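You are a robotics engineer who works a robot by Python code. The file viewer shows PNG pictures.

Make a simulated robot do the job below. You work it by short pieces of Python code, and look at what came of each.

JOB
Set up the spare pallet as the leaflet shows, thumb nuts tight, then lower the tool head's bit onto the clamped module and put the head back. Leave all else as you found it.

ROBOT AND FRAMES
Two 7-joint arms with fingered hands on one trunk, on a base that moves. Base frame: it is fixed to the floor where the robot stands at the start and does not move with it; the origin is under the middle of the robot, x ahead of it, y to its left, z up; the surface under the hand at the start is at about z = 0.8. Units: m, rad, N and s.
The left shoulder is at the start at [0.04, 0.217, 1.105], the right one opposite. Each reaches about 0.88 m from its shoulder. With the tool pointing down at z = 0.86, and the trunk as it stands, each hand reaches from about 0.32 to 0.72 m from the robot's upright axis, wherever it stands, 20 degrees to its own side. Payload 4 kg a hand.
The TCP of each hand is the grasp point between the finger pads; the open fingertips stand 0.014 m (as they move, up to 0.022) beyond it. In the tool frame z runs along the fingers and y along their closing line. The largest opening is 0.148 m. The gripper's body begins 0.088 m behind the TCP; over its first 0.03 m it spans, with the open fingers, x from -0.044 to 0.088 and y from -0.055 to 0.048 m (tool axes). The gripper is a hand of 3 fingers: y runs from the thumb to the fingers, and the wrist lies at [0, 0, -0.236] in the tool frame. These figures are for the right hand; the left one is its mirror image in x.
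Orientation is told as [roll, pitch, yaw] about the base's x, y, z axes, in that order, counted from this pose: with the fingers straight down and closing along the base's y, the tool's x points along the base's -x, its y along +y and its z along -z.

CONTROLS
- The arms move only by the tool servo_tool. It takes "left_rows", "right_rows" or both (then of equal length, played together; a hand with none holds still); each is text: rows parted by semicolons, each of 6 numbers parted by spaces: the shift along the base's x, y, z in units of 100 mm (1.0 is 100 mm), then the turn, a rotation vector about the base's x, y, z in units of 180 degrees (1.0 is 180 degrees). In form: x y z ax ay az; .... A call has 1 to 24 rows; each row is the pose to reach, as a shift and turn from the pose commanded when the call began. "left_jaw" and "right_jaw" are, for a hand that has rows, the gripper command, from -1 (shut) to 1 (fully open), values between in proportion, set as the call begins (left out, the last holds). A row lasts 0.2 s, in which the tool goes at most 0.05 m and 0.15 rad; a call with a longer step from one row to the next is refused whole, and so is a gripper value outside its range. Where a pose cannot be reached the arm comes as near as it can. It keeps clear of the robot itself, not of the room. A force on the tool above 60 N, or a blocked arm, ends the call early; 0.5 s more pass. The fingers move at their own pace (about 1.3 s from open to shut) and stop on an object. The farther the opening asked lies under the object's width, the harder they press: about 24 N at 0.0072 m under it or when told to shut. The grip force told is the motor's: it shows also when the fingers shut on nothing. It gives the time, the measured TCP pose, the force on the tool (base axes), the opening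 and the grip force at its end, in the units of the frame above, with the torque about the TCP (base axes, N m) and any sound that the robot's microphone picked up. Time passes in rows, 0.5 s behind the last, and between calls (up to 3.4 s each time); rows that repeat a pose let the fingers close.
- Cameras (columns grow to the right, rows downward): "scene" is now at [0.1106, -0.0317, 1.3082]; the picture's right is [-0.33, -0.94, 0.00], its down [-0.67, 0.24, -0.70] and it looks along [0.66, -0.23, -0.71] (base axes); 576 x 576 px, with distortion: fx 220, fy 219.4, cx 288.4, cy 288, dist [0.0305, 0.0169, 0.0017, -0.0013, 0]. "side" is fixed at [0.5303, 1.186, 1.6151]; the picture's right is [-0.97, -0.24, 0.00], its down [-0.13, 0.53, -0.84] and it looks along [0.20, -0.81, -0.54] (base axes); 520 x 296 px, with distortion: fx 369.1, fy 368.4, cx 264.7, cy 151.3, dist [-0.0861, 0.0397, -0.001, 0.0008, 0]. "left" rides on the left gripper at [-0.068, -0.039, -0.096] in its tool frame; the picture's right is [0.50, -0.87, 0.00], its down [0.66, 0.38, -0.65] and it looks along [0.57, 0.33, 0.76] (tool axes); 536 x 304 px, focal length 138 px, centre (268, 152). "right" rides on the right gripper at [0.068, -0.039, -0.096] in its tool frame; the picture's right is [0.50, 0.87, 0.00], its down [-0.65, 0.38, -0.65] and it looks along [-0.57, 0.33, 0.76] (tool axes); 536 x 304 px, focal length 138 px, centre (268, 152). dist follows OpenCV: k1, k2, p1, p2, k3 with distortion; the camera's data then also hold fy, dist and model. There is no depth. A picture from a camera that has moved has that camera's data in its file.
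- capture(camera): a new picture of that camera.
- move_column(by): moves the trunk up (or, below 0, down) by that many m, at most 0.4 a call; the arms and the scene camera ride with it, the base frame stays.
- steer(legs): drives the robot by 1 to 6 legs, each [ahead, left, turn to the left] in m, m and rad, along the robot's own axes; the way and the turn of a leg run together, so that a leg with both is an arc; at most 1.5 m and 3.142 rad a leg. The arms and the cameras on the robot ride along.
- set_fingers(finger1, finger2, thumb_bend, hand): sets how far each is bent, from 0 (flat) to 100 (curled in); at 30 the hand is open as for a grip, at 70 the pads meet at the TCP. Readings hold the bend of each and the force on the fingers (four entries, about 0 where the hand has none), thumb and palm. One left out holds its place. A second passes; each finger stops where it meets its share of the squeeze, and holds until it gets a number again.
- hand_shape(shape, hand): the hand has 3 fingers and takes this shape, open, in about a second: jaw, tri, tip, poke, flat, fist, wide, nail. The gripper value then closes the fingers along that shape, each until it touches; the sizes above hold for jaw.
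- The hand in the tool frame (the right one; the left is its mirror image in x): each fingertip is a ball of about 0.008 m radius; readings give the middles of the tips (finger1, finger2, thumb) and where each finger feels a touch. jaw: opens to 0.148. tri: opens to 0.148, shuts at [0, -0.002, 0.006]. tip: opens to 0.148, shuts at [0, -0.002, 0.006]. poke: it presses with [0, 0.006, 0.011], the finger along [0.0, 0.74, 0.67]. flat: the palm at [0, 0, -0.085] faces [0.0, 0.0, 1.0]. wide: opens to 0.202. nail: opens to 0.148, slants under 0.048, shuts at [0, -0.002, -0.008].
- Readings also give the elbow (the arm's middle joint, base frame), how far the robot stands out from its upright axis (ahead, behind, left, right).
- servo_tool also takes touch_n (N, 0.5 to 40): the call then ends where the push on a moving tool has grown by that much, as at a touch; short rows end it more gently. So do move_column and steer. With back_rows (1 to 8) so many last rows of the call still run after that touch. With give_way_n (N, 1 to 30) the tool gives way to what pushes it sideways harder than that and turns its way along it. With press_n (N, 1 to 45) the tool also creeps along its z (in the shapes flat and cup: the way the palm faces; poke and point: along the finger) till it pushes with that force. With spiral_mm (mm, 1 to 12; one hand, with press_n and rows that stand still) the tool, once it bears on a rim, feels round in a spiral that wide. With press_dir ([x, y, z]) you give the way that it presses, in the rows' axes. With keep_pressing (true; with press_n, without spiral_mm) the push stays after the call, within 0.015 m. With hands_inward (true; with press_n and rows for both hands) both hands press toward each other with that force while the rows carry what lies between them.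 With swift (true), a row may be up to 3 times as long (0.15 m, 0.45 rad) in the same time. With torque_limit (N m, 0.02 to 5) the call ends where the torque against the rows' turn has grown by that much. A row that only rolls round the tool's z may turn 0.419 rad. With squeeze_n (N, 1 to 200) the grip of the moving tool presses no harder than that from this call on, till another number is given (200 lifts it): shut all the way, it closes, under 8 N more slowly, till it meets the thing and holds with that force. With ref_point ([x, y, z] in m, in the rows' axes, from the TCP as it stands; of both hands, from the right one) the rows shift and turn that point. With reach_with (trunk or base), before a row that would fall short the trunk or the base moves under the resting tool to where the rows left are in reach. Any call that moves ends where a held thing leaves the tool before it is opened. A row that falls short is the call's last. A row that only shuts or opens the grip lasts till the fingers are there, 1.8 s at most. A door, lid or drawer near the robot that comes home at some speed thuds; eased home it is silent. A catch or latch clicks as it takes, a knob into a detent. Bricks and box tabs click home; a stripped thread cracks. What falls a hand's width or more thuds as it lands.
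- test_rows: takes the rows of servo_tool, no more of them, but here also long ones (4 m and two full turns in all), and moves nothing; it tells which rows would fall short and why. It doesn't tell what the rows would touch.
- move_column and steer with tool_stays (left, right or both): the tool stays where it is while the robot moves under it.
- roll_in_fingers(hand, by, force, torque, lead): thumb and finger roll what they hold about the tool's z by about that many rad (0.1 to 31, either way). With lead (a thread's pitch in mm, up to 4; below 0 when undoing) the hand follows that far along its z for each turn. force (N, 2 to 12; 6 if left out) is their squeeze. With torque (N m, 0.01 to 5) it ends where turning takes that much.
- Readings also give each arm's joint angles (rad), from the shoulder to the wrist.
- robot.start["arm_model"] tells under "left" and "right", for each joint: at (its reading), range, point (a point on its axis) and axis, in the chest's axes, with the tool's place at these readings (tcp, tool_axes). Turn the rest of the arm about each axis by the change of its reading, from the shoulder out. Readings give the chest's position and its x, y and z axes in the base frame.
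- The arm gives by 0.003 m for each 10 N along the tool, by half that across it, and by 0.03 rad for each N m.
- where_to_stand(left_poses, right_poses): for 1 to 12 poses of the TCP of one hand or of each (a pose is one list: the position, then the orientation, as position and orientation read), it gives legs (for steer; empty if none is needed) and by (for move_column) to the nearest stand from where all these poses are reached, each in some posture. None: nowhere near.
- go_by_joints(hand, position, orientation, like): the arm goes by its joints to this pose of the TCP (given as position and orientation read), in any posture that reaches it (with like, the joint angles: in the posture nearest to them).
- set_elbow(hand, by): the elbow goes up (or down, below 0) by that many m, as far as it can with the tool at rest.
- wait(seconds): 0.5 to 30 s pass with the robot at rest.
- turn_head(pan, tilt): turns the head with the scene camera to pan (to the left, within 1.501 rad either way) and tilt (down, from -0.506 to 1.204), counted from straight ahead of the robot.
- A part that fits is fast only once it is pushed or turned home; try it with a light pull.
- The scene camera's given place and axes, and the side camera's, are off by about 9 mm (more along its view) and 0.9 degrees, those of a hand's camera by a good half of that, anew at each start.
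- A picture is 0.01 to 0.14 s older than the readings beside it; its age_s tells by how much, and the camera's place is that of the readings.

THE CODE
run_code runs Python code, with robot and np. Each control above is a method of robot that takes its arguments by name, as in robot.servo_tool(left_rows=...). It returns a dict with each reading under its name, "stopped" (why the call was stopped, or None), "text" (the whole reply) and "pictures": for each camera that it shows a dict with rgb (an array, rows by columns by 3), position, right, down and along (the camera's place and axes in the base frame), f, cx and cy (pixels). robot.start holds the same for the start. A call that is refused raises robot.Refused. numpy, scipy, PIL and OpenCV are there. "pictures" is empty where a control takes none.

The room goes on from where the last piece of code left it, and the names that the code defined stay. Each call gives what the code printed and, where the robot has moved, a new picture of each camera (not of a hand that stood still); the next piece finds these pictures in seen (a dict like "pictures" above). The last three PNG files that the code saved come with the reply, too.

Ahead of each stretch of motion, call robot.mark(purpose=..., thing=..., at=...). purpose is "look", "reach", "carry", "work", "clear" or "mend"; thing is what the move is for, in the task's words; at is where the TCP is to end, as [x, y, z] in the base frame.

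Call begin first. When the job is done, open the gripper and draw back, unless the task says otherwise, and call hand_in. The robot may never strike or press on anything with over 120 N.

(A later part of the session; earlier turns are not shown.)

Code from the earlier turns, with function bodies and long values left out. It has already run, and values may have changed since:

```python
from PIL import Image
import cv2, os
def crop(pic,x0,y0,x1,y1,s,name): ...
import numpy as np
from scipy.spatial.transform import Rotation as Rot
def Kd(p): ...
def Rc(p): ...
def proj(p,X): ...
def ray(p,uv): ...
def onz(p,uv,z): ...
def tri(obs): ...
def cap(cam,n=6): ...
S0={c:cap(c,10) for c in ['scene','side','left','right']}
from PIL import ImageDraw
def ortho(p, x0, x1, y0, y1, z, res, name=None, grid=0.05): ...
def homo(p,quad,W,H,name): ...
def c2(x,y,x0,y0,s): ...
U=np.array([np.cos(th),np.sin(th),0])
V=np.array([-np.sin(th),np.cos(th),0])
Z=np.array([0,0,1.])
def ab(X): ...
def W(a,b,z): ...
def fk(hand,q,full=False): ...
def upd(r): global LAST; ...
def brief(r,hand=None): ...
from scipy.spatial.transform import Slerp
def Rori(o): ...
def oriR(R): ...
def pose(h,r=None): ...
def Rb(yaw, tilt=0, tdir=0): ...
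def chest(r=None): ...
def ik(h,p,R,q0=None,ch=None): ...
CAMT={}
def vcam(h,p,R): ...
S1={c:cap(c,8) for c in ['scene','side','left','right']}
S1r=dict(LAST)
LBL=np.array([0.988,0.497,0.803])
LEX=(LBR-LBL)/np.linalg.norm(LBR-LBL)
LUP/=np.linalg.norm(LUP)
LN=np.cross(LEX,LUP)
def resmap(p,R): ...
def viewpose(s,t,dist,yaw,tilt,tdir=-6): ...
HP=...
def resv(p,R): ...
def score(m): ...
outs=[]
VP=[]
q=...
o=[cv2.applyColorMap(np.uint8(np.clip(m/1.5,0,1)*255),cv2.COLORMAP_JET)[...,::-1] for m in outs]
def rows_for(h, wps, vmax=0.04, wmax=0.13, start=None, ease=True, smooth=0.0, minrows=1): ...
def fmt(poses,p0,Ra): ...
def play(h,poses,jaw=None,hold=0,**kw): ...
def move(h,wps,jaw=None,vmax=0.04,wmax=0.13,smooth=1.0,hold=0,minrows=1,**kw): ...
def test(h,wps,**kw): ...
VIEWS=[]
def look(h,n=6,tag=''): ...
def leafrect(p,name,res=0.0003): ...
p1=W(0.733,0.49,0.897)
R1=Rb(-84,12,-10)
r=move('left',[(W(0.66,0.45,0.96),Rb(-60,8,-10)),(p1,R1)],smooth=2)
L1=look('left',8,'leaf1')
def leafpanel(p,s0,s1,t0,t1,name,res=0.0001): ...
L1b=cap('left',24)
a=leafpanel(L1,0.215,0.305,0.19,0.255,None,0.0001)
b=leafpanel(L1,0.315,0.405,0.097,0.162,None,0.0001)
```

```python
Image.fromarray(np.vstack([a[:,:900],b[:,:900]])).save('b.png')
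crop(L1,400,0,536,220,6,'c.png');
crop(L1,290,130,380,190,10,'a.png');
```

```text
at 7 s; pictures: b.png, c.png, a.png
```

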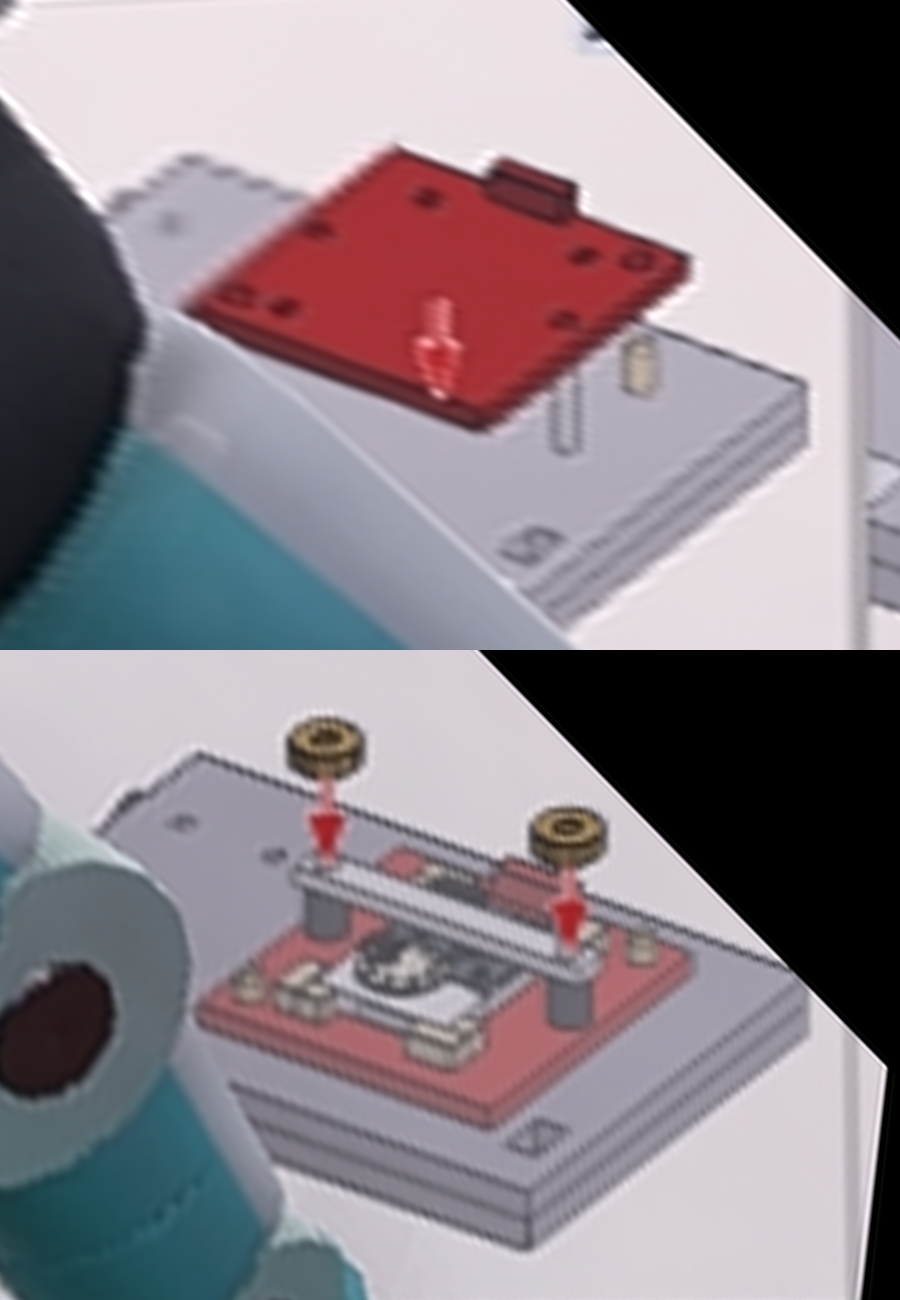

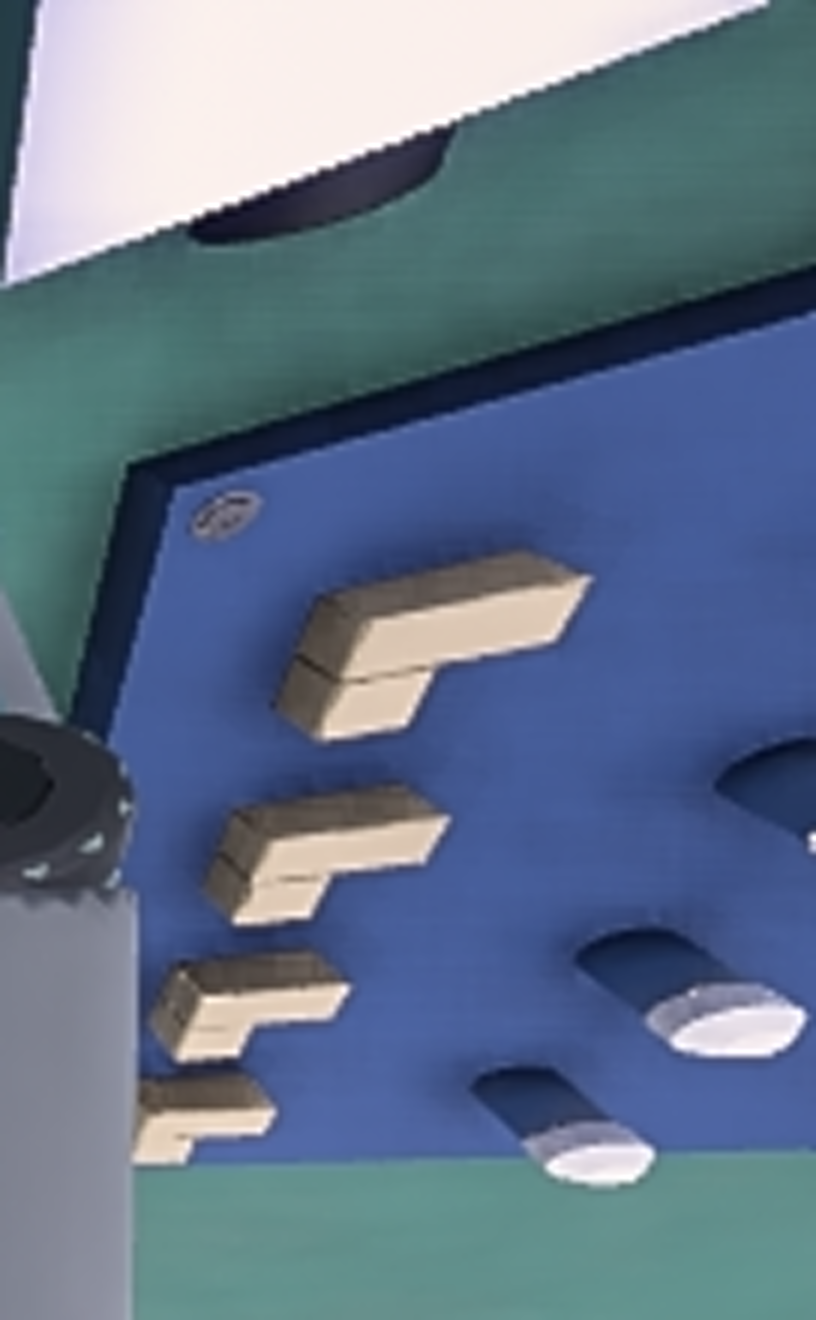

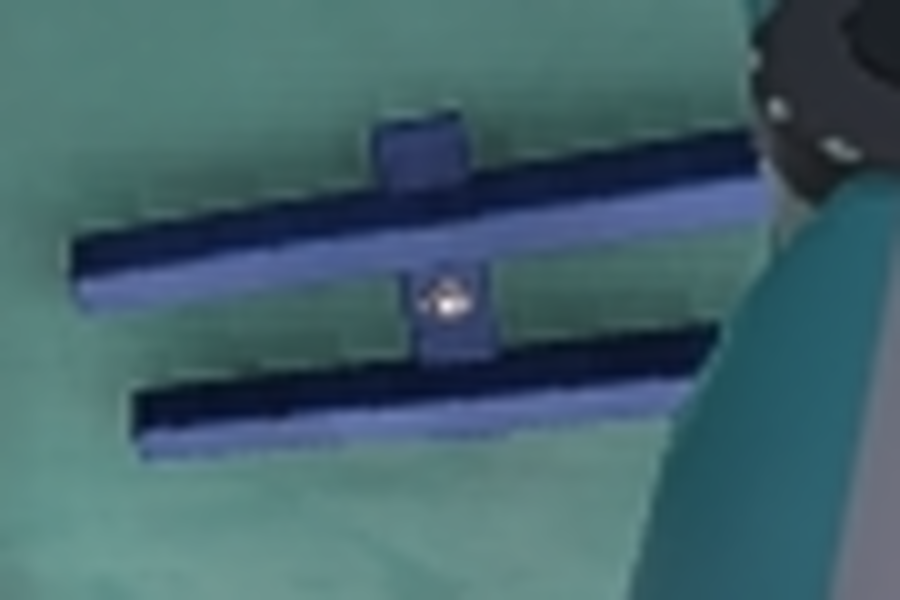

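```python
p2=W(0.757,0.66,0.905);R2=Rb(-78,20,-10)
print(ik('left',p2,R2))
robot.mark(purpose='look',thing='leaflet',at=p2.round(3).tolist())
r=move('left',[(p2,R2)]); brief(r,'left')
L2=look('left',16,'leaf2'); leafrect(L2,'a.png',0.00027); crop(L2,380,0,536,220,6,'b.png');
```

```text
(array([ 1.71989742,  0.6804049 , -1.81342483,  1.09796327, -1.86704478,
        1.36096793, -2.90062136]), np.float64(9.581776749879023e-07), np.float64(9.794370484130633e-06))
left abz [0.757  0.6608 0.9052] ori [0.328, -0.128, -1.671] F [0.9, -0.2, -0.5] M [-0.02, 0.0, 0.02] w 0.1479 g 0.0 q [1.733, 0.693, -1.82, 1.121, -1.866, 1.358, -2.892]
stopped: None | t 8.3
at 8 s; pictures: scene, left, side, a.png, b.png
```

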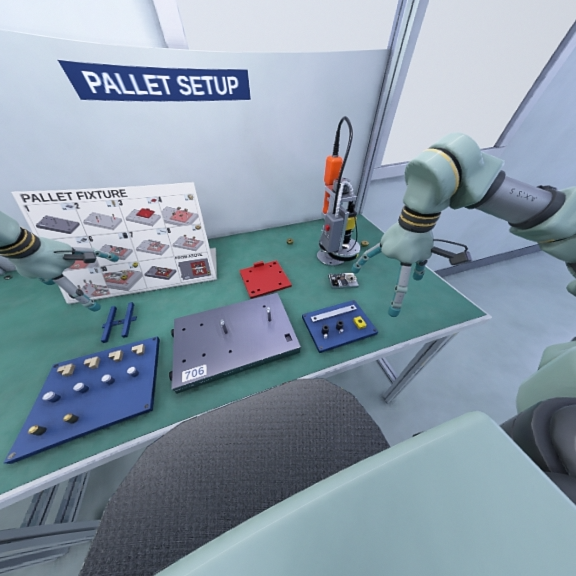

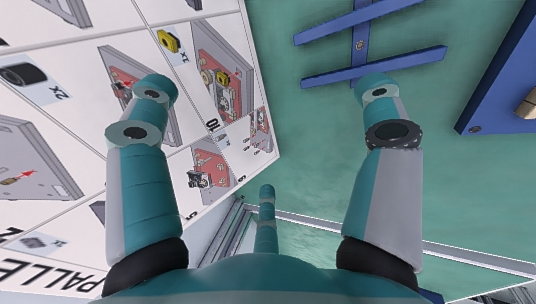

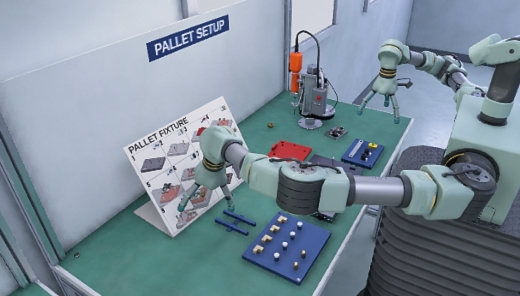

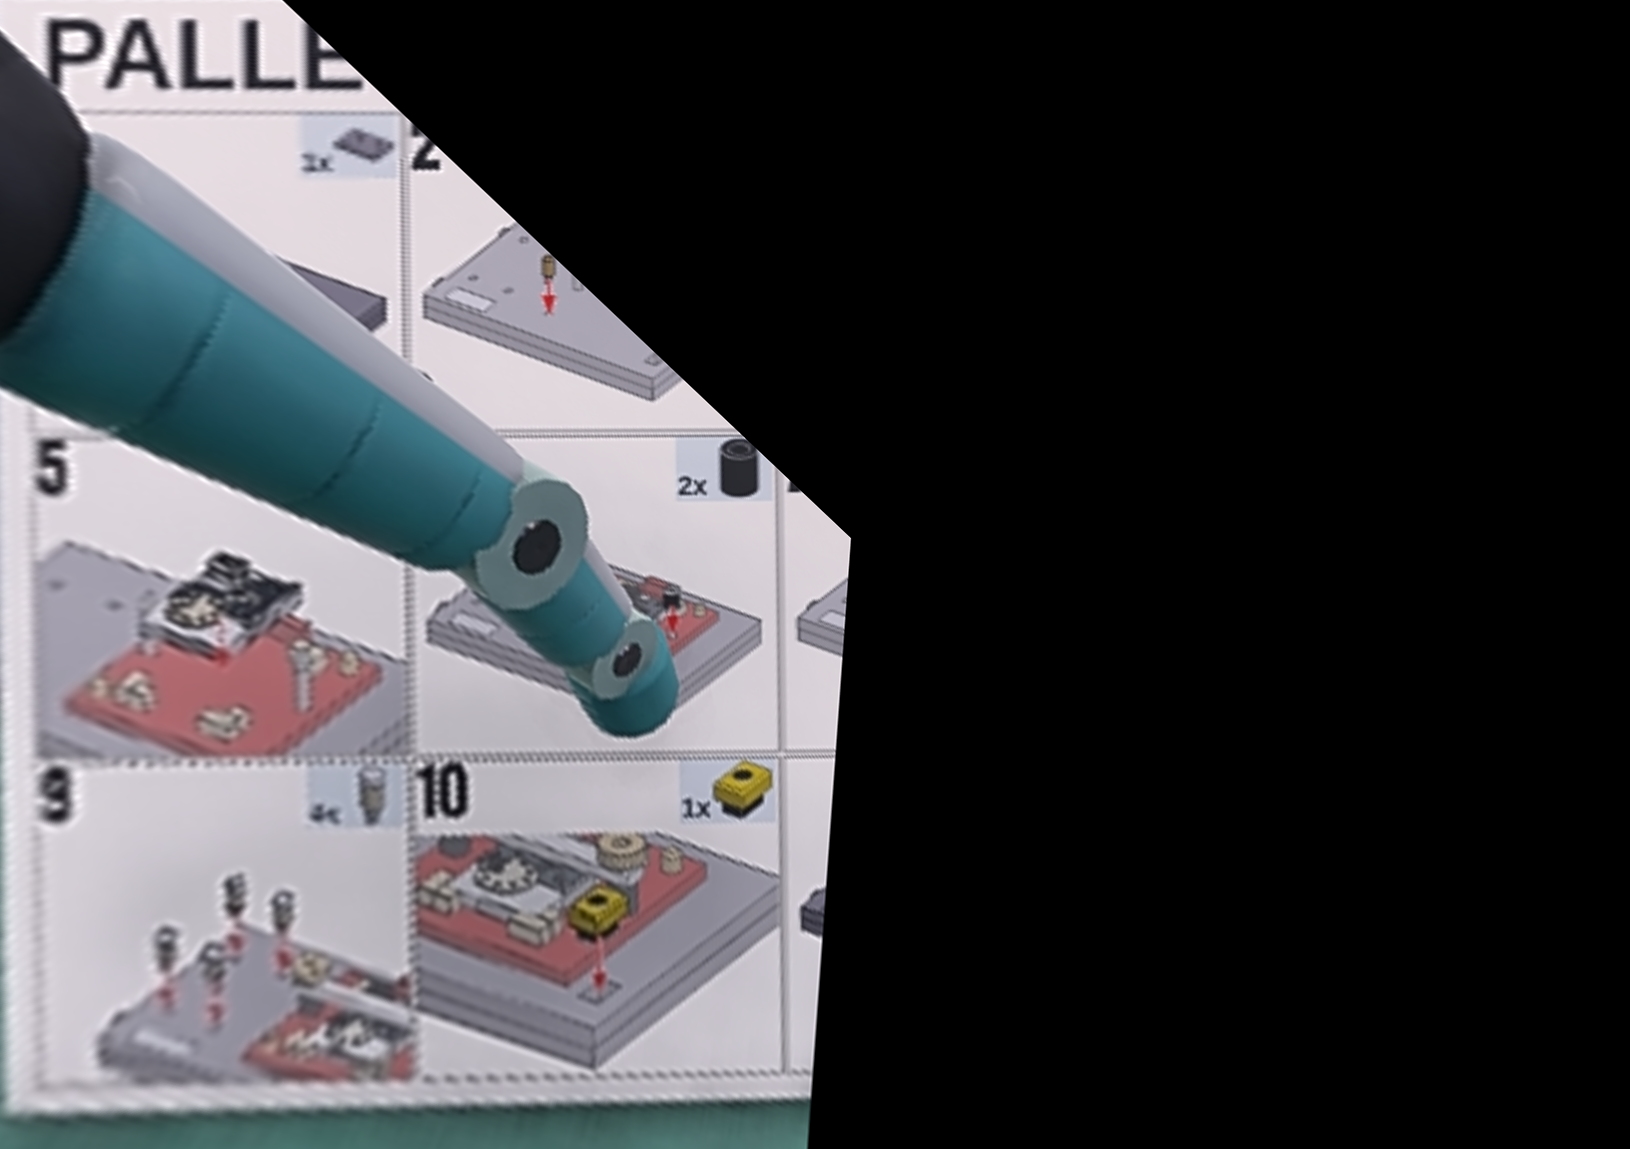

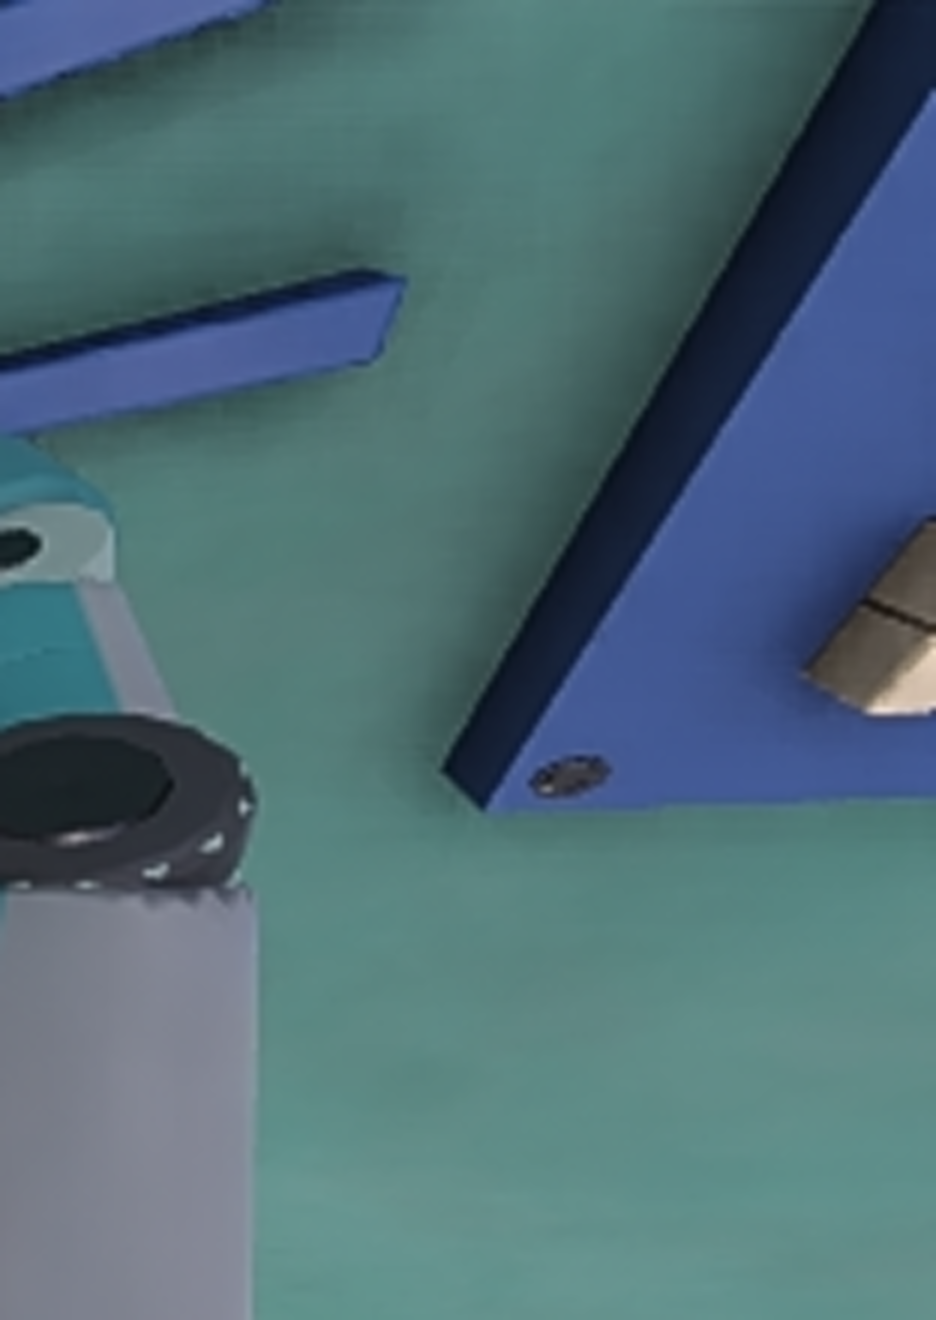

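```python
def orthoB(p,a0,a1,b0,b1,z,res,name=None,grid=0.02,marks=(),gain=1.0):
    As=np.arange(a1,a0,-res); Bs=np.arange(b1,b0,-res); AA,BB=np.meshgrid(As,Bs,indexing='ij')
    X=AA.reshape(-1,1)*U+BB.reshape(-1,1)*V+z*Z
    uv=proj(p,X).astype(np.float32); uv[((X-p['position'])@Rc(p)[2])<0.005]=-10
    im=cv2.remap(p['rgb'],uv[:,0].reshape(AA.shape),uv[:,1].reshape(AA.shape),cv2.INTER_CUBIC)
    if gain!=1: im=np.uint8(255*np.clip(im/255.,0,1)**(1/gain))
    I=Image.fromarray(im); d=ImageDraw.Draw(I,'RGBA')
    if grid:
        for x in np.arange(np.ceil(a0/grid)*grid,a1,grid):
            r=(a1-x)/res; d.line([(0,r),(I.width,r)],fill=(255,255,0,60)); d.text((2,r),'%.3f'%x,fill=(255,255,0,255))
        for y in np.arange(np.ceil(b0/grid)*grid,b1,grid):
            c=(b1-y)/res; d.line([(c,0),(c,I.height)],fill=(255,255,0,60)); d.text((c+2,2),'%.3f'%y,fill=(255,255,0,255))
    for m in marks:
        r=(a1-m[0])/res;c=(b1-m[1])/res; d.line([(c-6,r),(c+6,r)],fill=(0,255,0,255)); d.line([(c,r-6),(c,r+6)],fill=(0,255,0,255))
        if len(m)>2: q=m[2]/res; d.ellipse([c-q,r-q,c+q,r+q],outline=(0,255,0,255))
    if name: I.save(name)
    return np.array(I)
S2={c:cap(c,6) for c in ['scene']}
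orthoB(S2['scene'],0.36,0.80,-0.12,0.76,0.83,0.0005,'a.png')
orthoB(S1['left'],0.36,0.80,-0.12,0.76,0.83,0.0005,'b.png')
orthoB(S1['right'],0.36,0.80,-0.12,0.76,0.83,0.0005,'c.png');
```

```text
at 8 s; pictures: a.png, b.png, c.png
```

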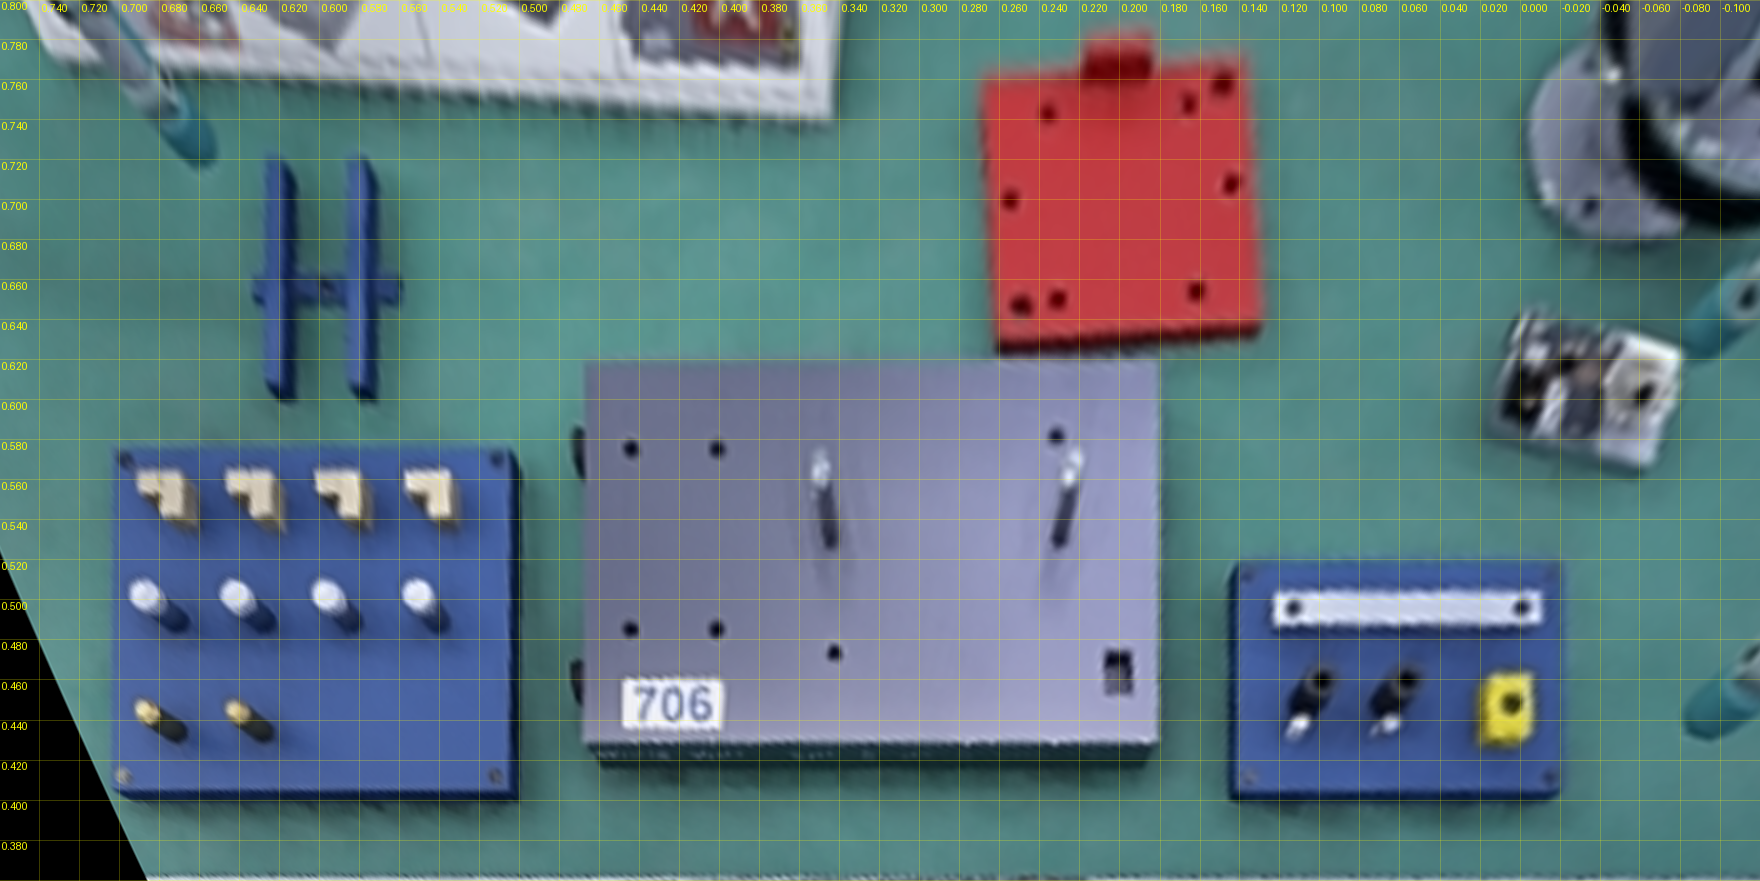

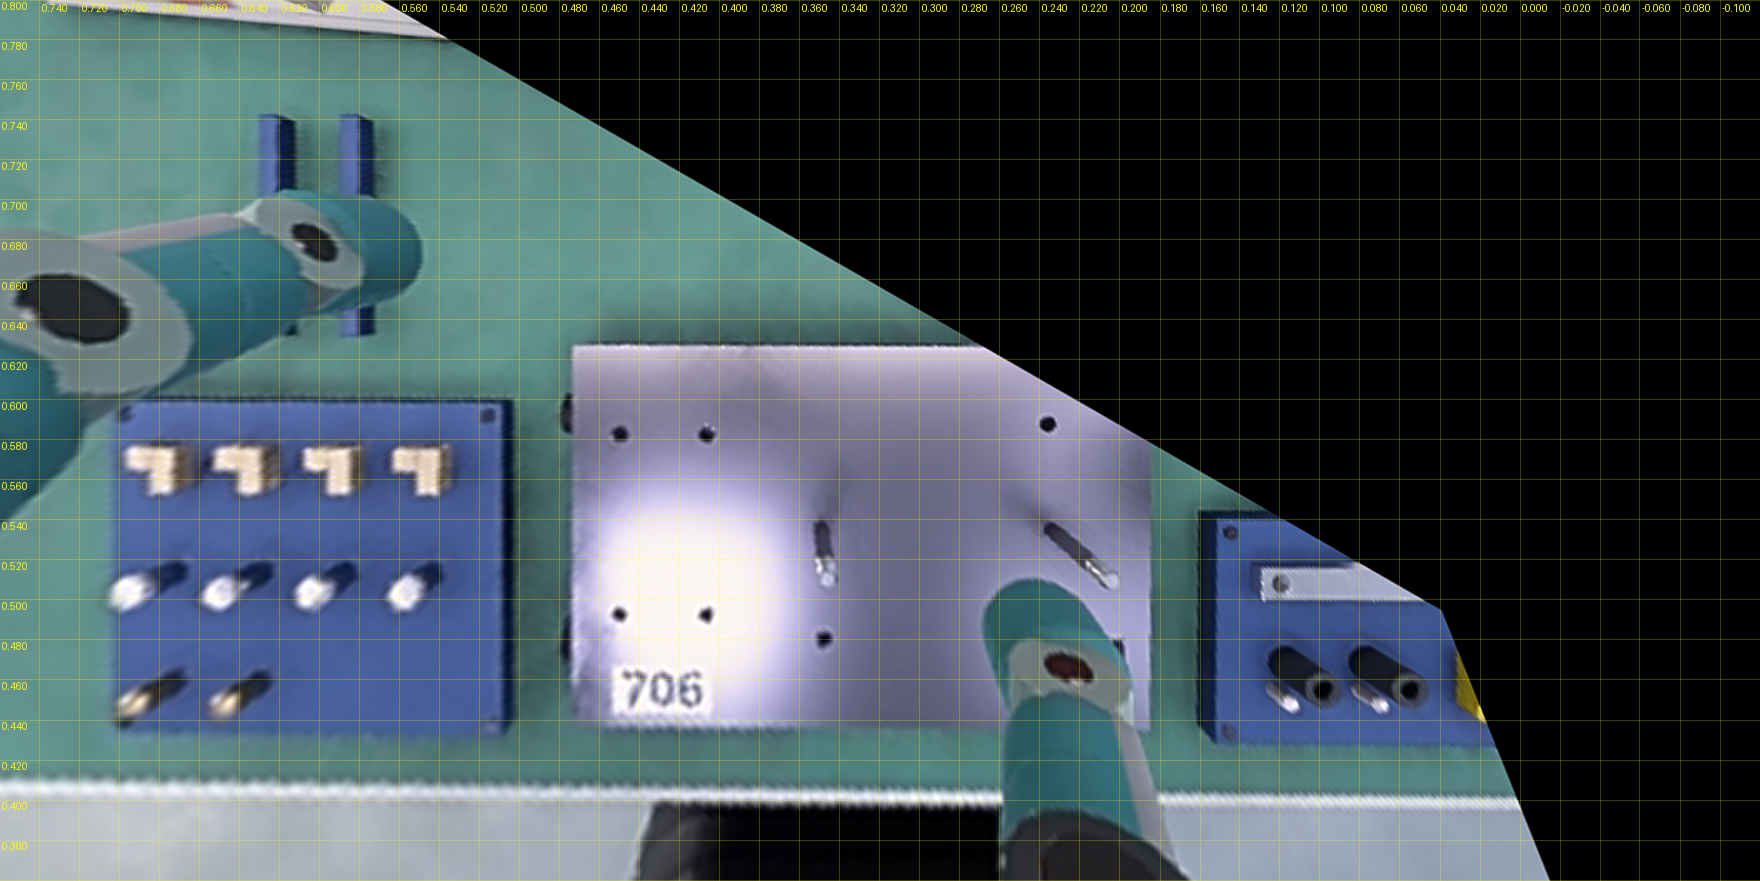

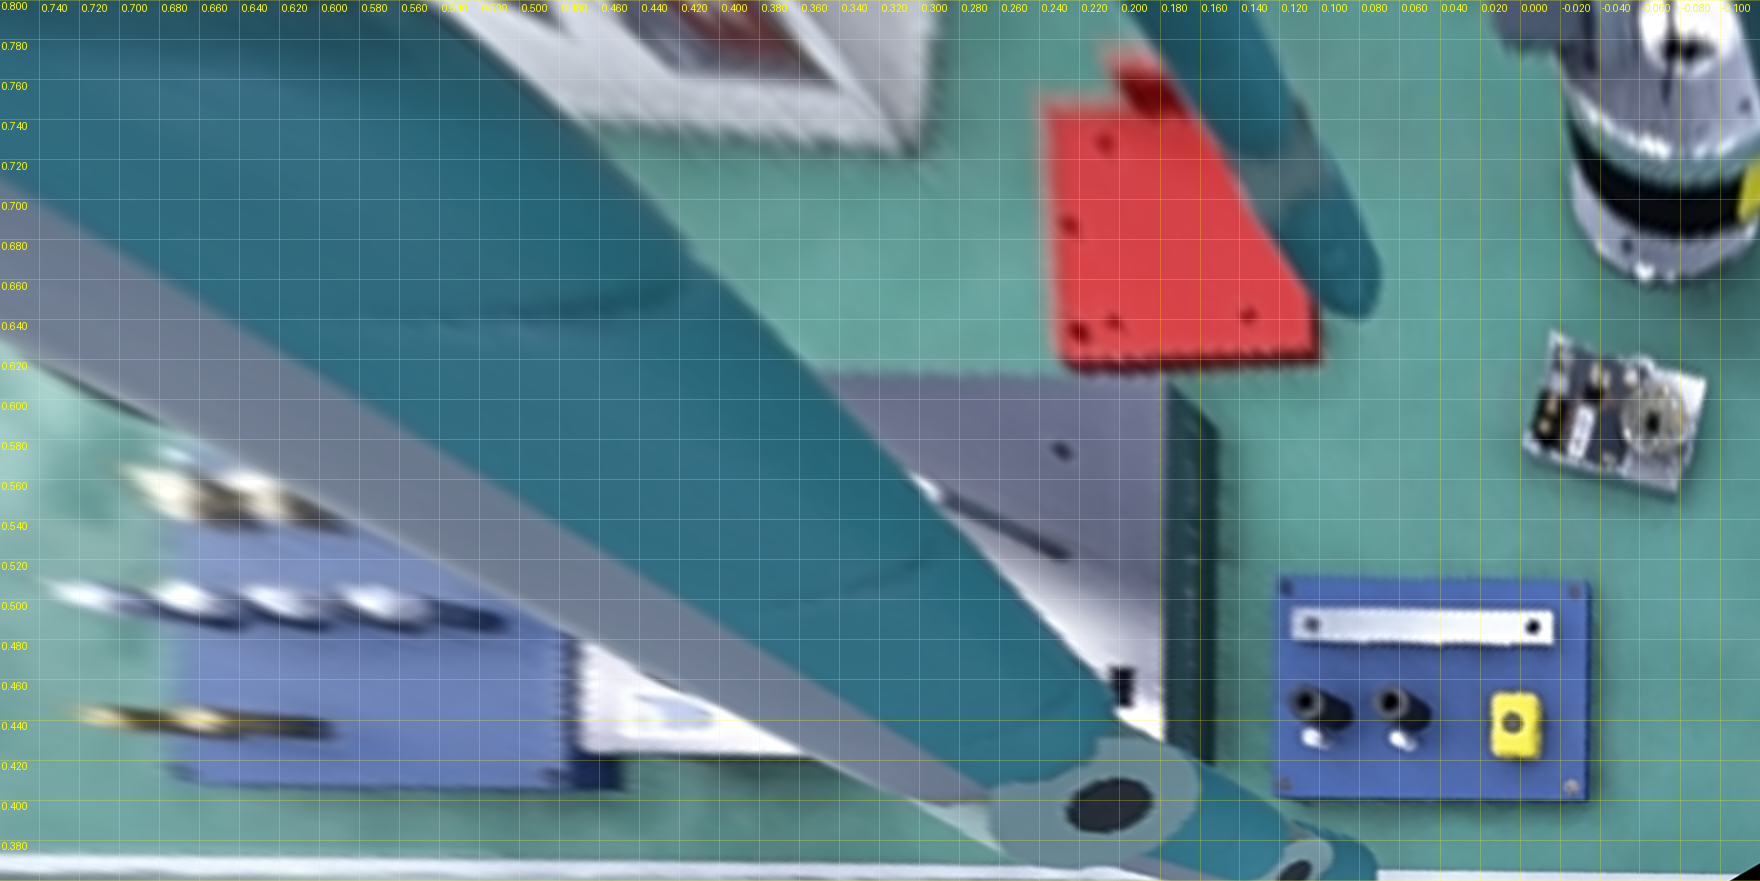

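```python
for p in VIEWS:
    t,R=p['tcp']; print(p['hand'],p['tag'],np.round(R.T@(p['position']-t),4),np.round(Rot.from_matrix((Rc(p)@R).T@CAMT[p['hand']][1]).as_rotvec(),4))
r=robot.capture(camera='left'); print(r['text'])
orthoB(S0['left'],0.36,0.80,-0.12,0.76,0.83,0.0005,'a.png')
orthoB(S0['scene'],0.36,0.80,-0.12,0.76,0.83,0.0005,'b.png')
orthoB(L1,0.44,0.80,0.32,0.76,0.815,0.0004,'c.png');
```

```text
left start [-0.0689 -0.039  -0.0951] [0. 0. 0.]
left stand A [-0.0694 -0.0389 -0.096 ] [0.0006 0.0017 0.0034]
right start [ 0.0681 -0.04   -0.0951] [0. 0. 0.]
right stand A [ 0.0684 -0.0395 -0.0954] [ 0.0028 -0.0015  0.0006]
left leaf1 [-0.0668 -0.0398 -0.0958] [ 0.0029  0.0029 -0.0002]
left leaf2 [-0.0677 -0.038  -0.0958] [0.0006 0.0021 0.0002]
taken
at 8 s; pictures: a.png, b.png, c.png
```

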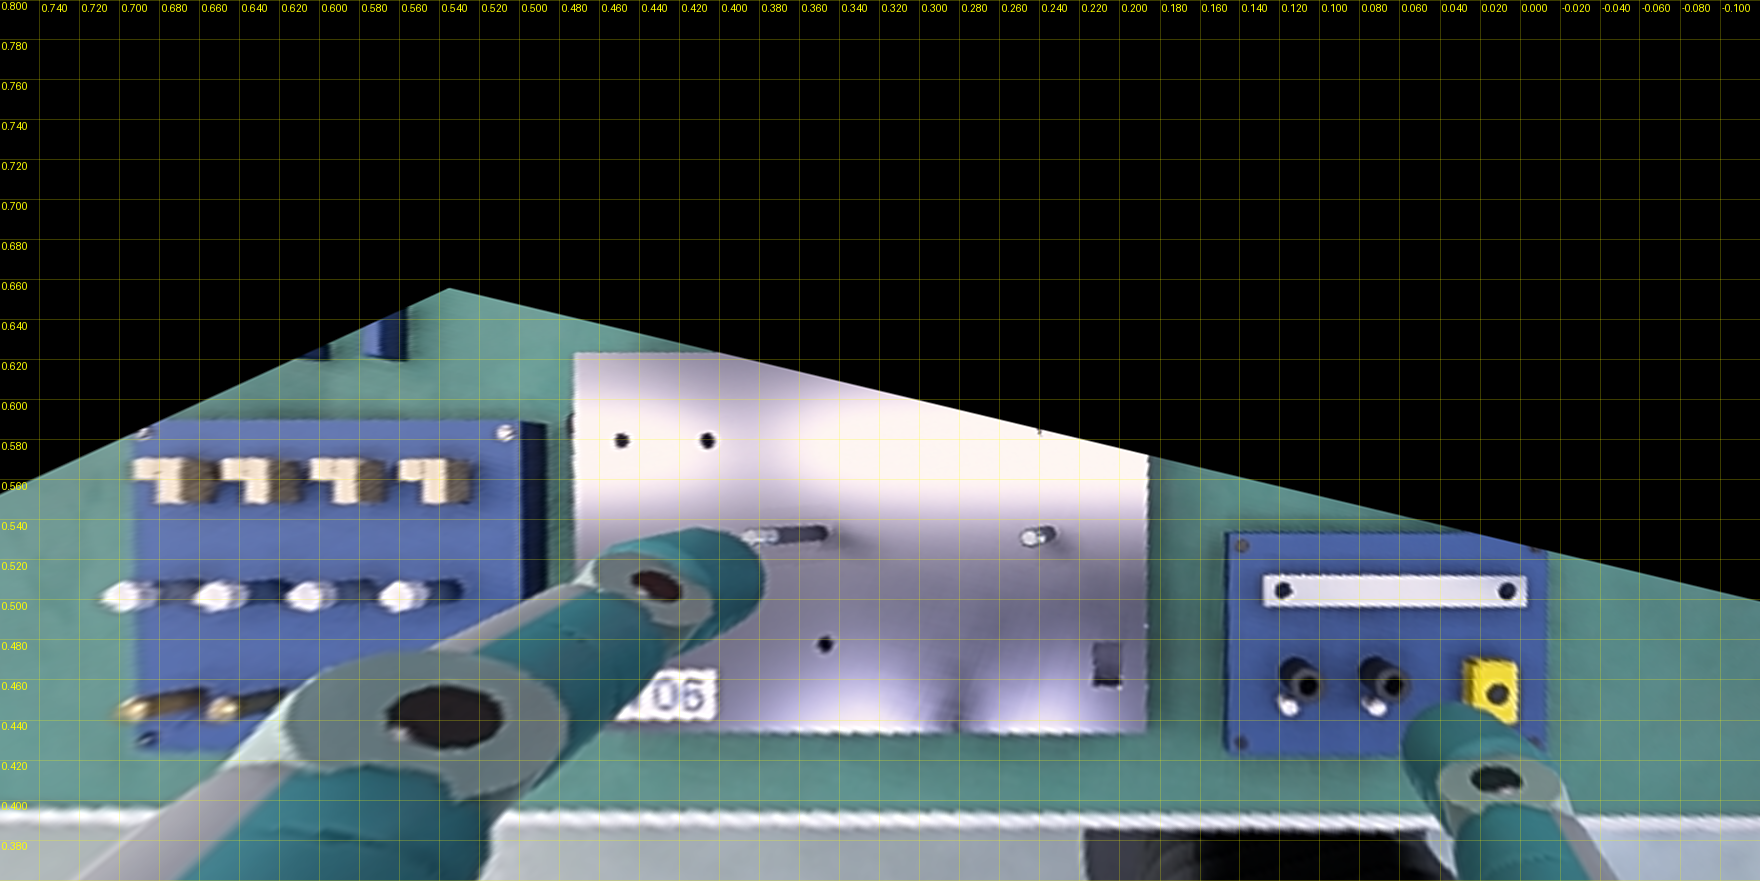

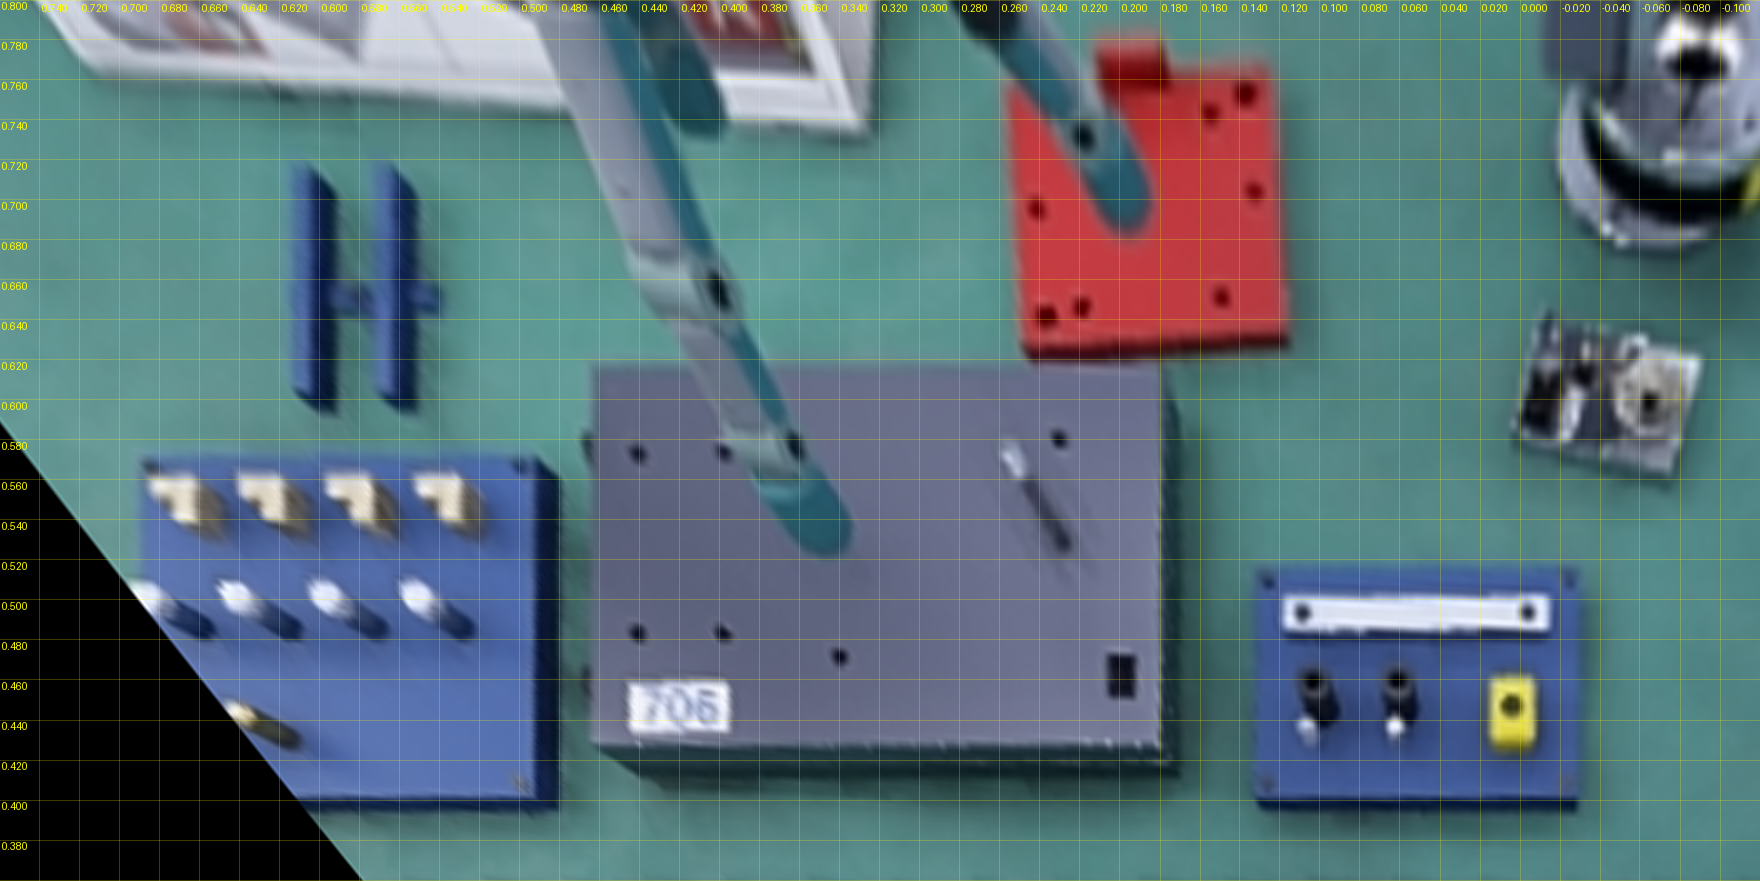

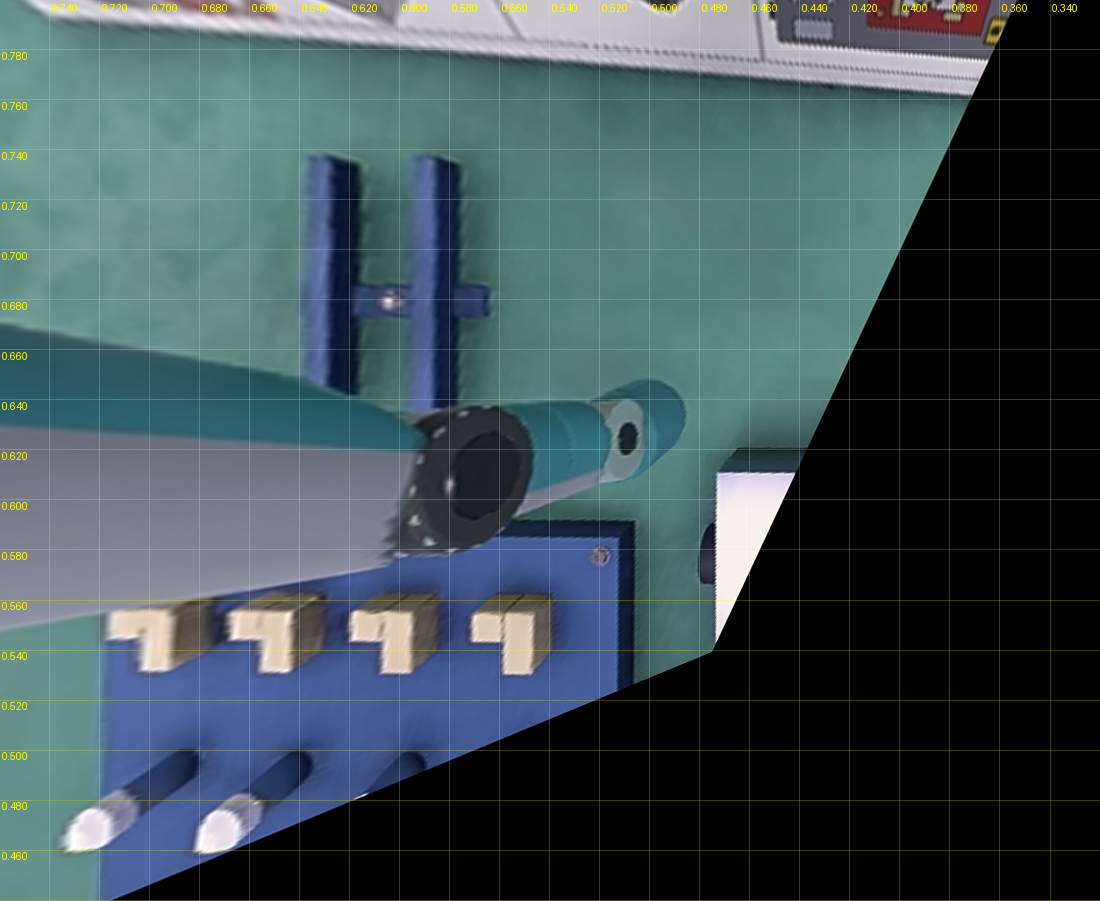

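```python
def jw(w): return float(np.clip(w/0.074-1,-1,1))
ph=W(0.442,0.637,0.885);Rh=Rb(0)
print(ik('left',ph,Rh))
robot.mark(purpose='reach',thing='locating dowel 1',at=ph.round(3).tolist())
r=move('left',[(W(0.62,0.65,0.93),Rb(-45,8,-10)),(W(0.47,0.64,0.915),Rb(-5)),(ph,Rh)],jaw=jw(0.036),smooth=2); print(r['text'])
H1=look('left',10,'dowel hover'); crop(H1,0,0,536,304,3,'a.png');
orthoB(H1,0.40,0.62,0.46,0.74,0.812,0.0002,'b.png',grid=0.01);
```

```text
(array([ 1.75186643,  1.1471163 , -1.7382764 ,  2.23743014, -2.09837143,
        1.84559606, -1.07300903]), np.float64(1.0691912505534992e-05), np.float64(8.282054248614899e-05))
clock: 11.5
left_position: [0.6036, 0.4847, 0.8853]
left_orientation: [-0.001, 0.002, -0.29]
left_force: [-0.1, -0.1, -0.2]
left_moment: [-0.02, 0.02, -0.01]
left_gripper_width: 0.0362
left_grip_force: 0.1
left_shape: jaw
left_bend: [61.0, 60.0, 60.0]
left_finger forces: [0.0, 0.0, 0.1, 0.0, 0.0, 0.0]
left_fingertips: [[-0.0214, 0.0137, 0.0052], [0.022, 0.0132, 0.0054], [-0.0001, -0.026, 0.0063]]
left_joint angles: [1.822, 1.15, -1.815, 2.248, -2.065, 1.805, -1.054]
left_elbow: [0.5154, 0.7523, 1.142]
right_position: [0.4129, -0.159, 0.9554]
right_orientation: [0.003, 0.003, -0.285]
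right_force: [-1.0, 0.3, 0.1]
right_moment: [0.02, 0.01, -0.04]
right_gripper_width: 0.1478
right_grip_force: 0.1
right_shape: jaw
right_bend: [30.0, 30.0, 30.0]
right_finger forces: [0.0, 0.0, 0.0, 0.1, 0.1, 0.0]
right_fingertips: [[0.0713, 0.0411, 0.0068], [-0.0703, 0.041, 0.006], [0.0001, -0.0823, 0.0058]]
right_joint angles: [1.485, 1.251, -1.147, 2.135, -2.307, 2.388, 1.573]
right_elbow: [0.1788, -0.286, 1.1027]
left joints allow a turn about the tool's z of: [1.92, -4.712]
trunk travel left (down, up): [-0.275, 0.231]
robot x, y, heading: [0.1613, 0.297, -0.288]
stands out: [0.467, 0.276, 0.607, 0.628]
chest position: [0.1634, 0.2946, 1.1043]
chest axes: [[0.9591, -0.283, -0.0035], [0.283, 0.9591, 0.0002], [0.0033, -0.0012, 1.0]]
head pan, tilt: [-0.337, 0.787]
at 12 s; pictures: scene, left, side, a.png, b.png
```

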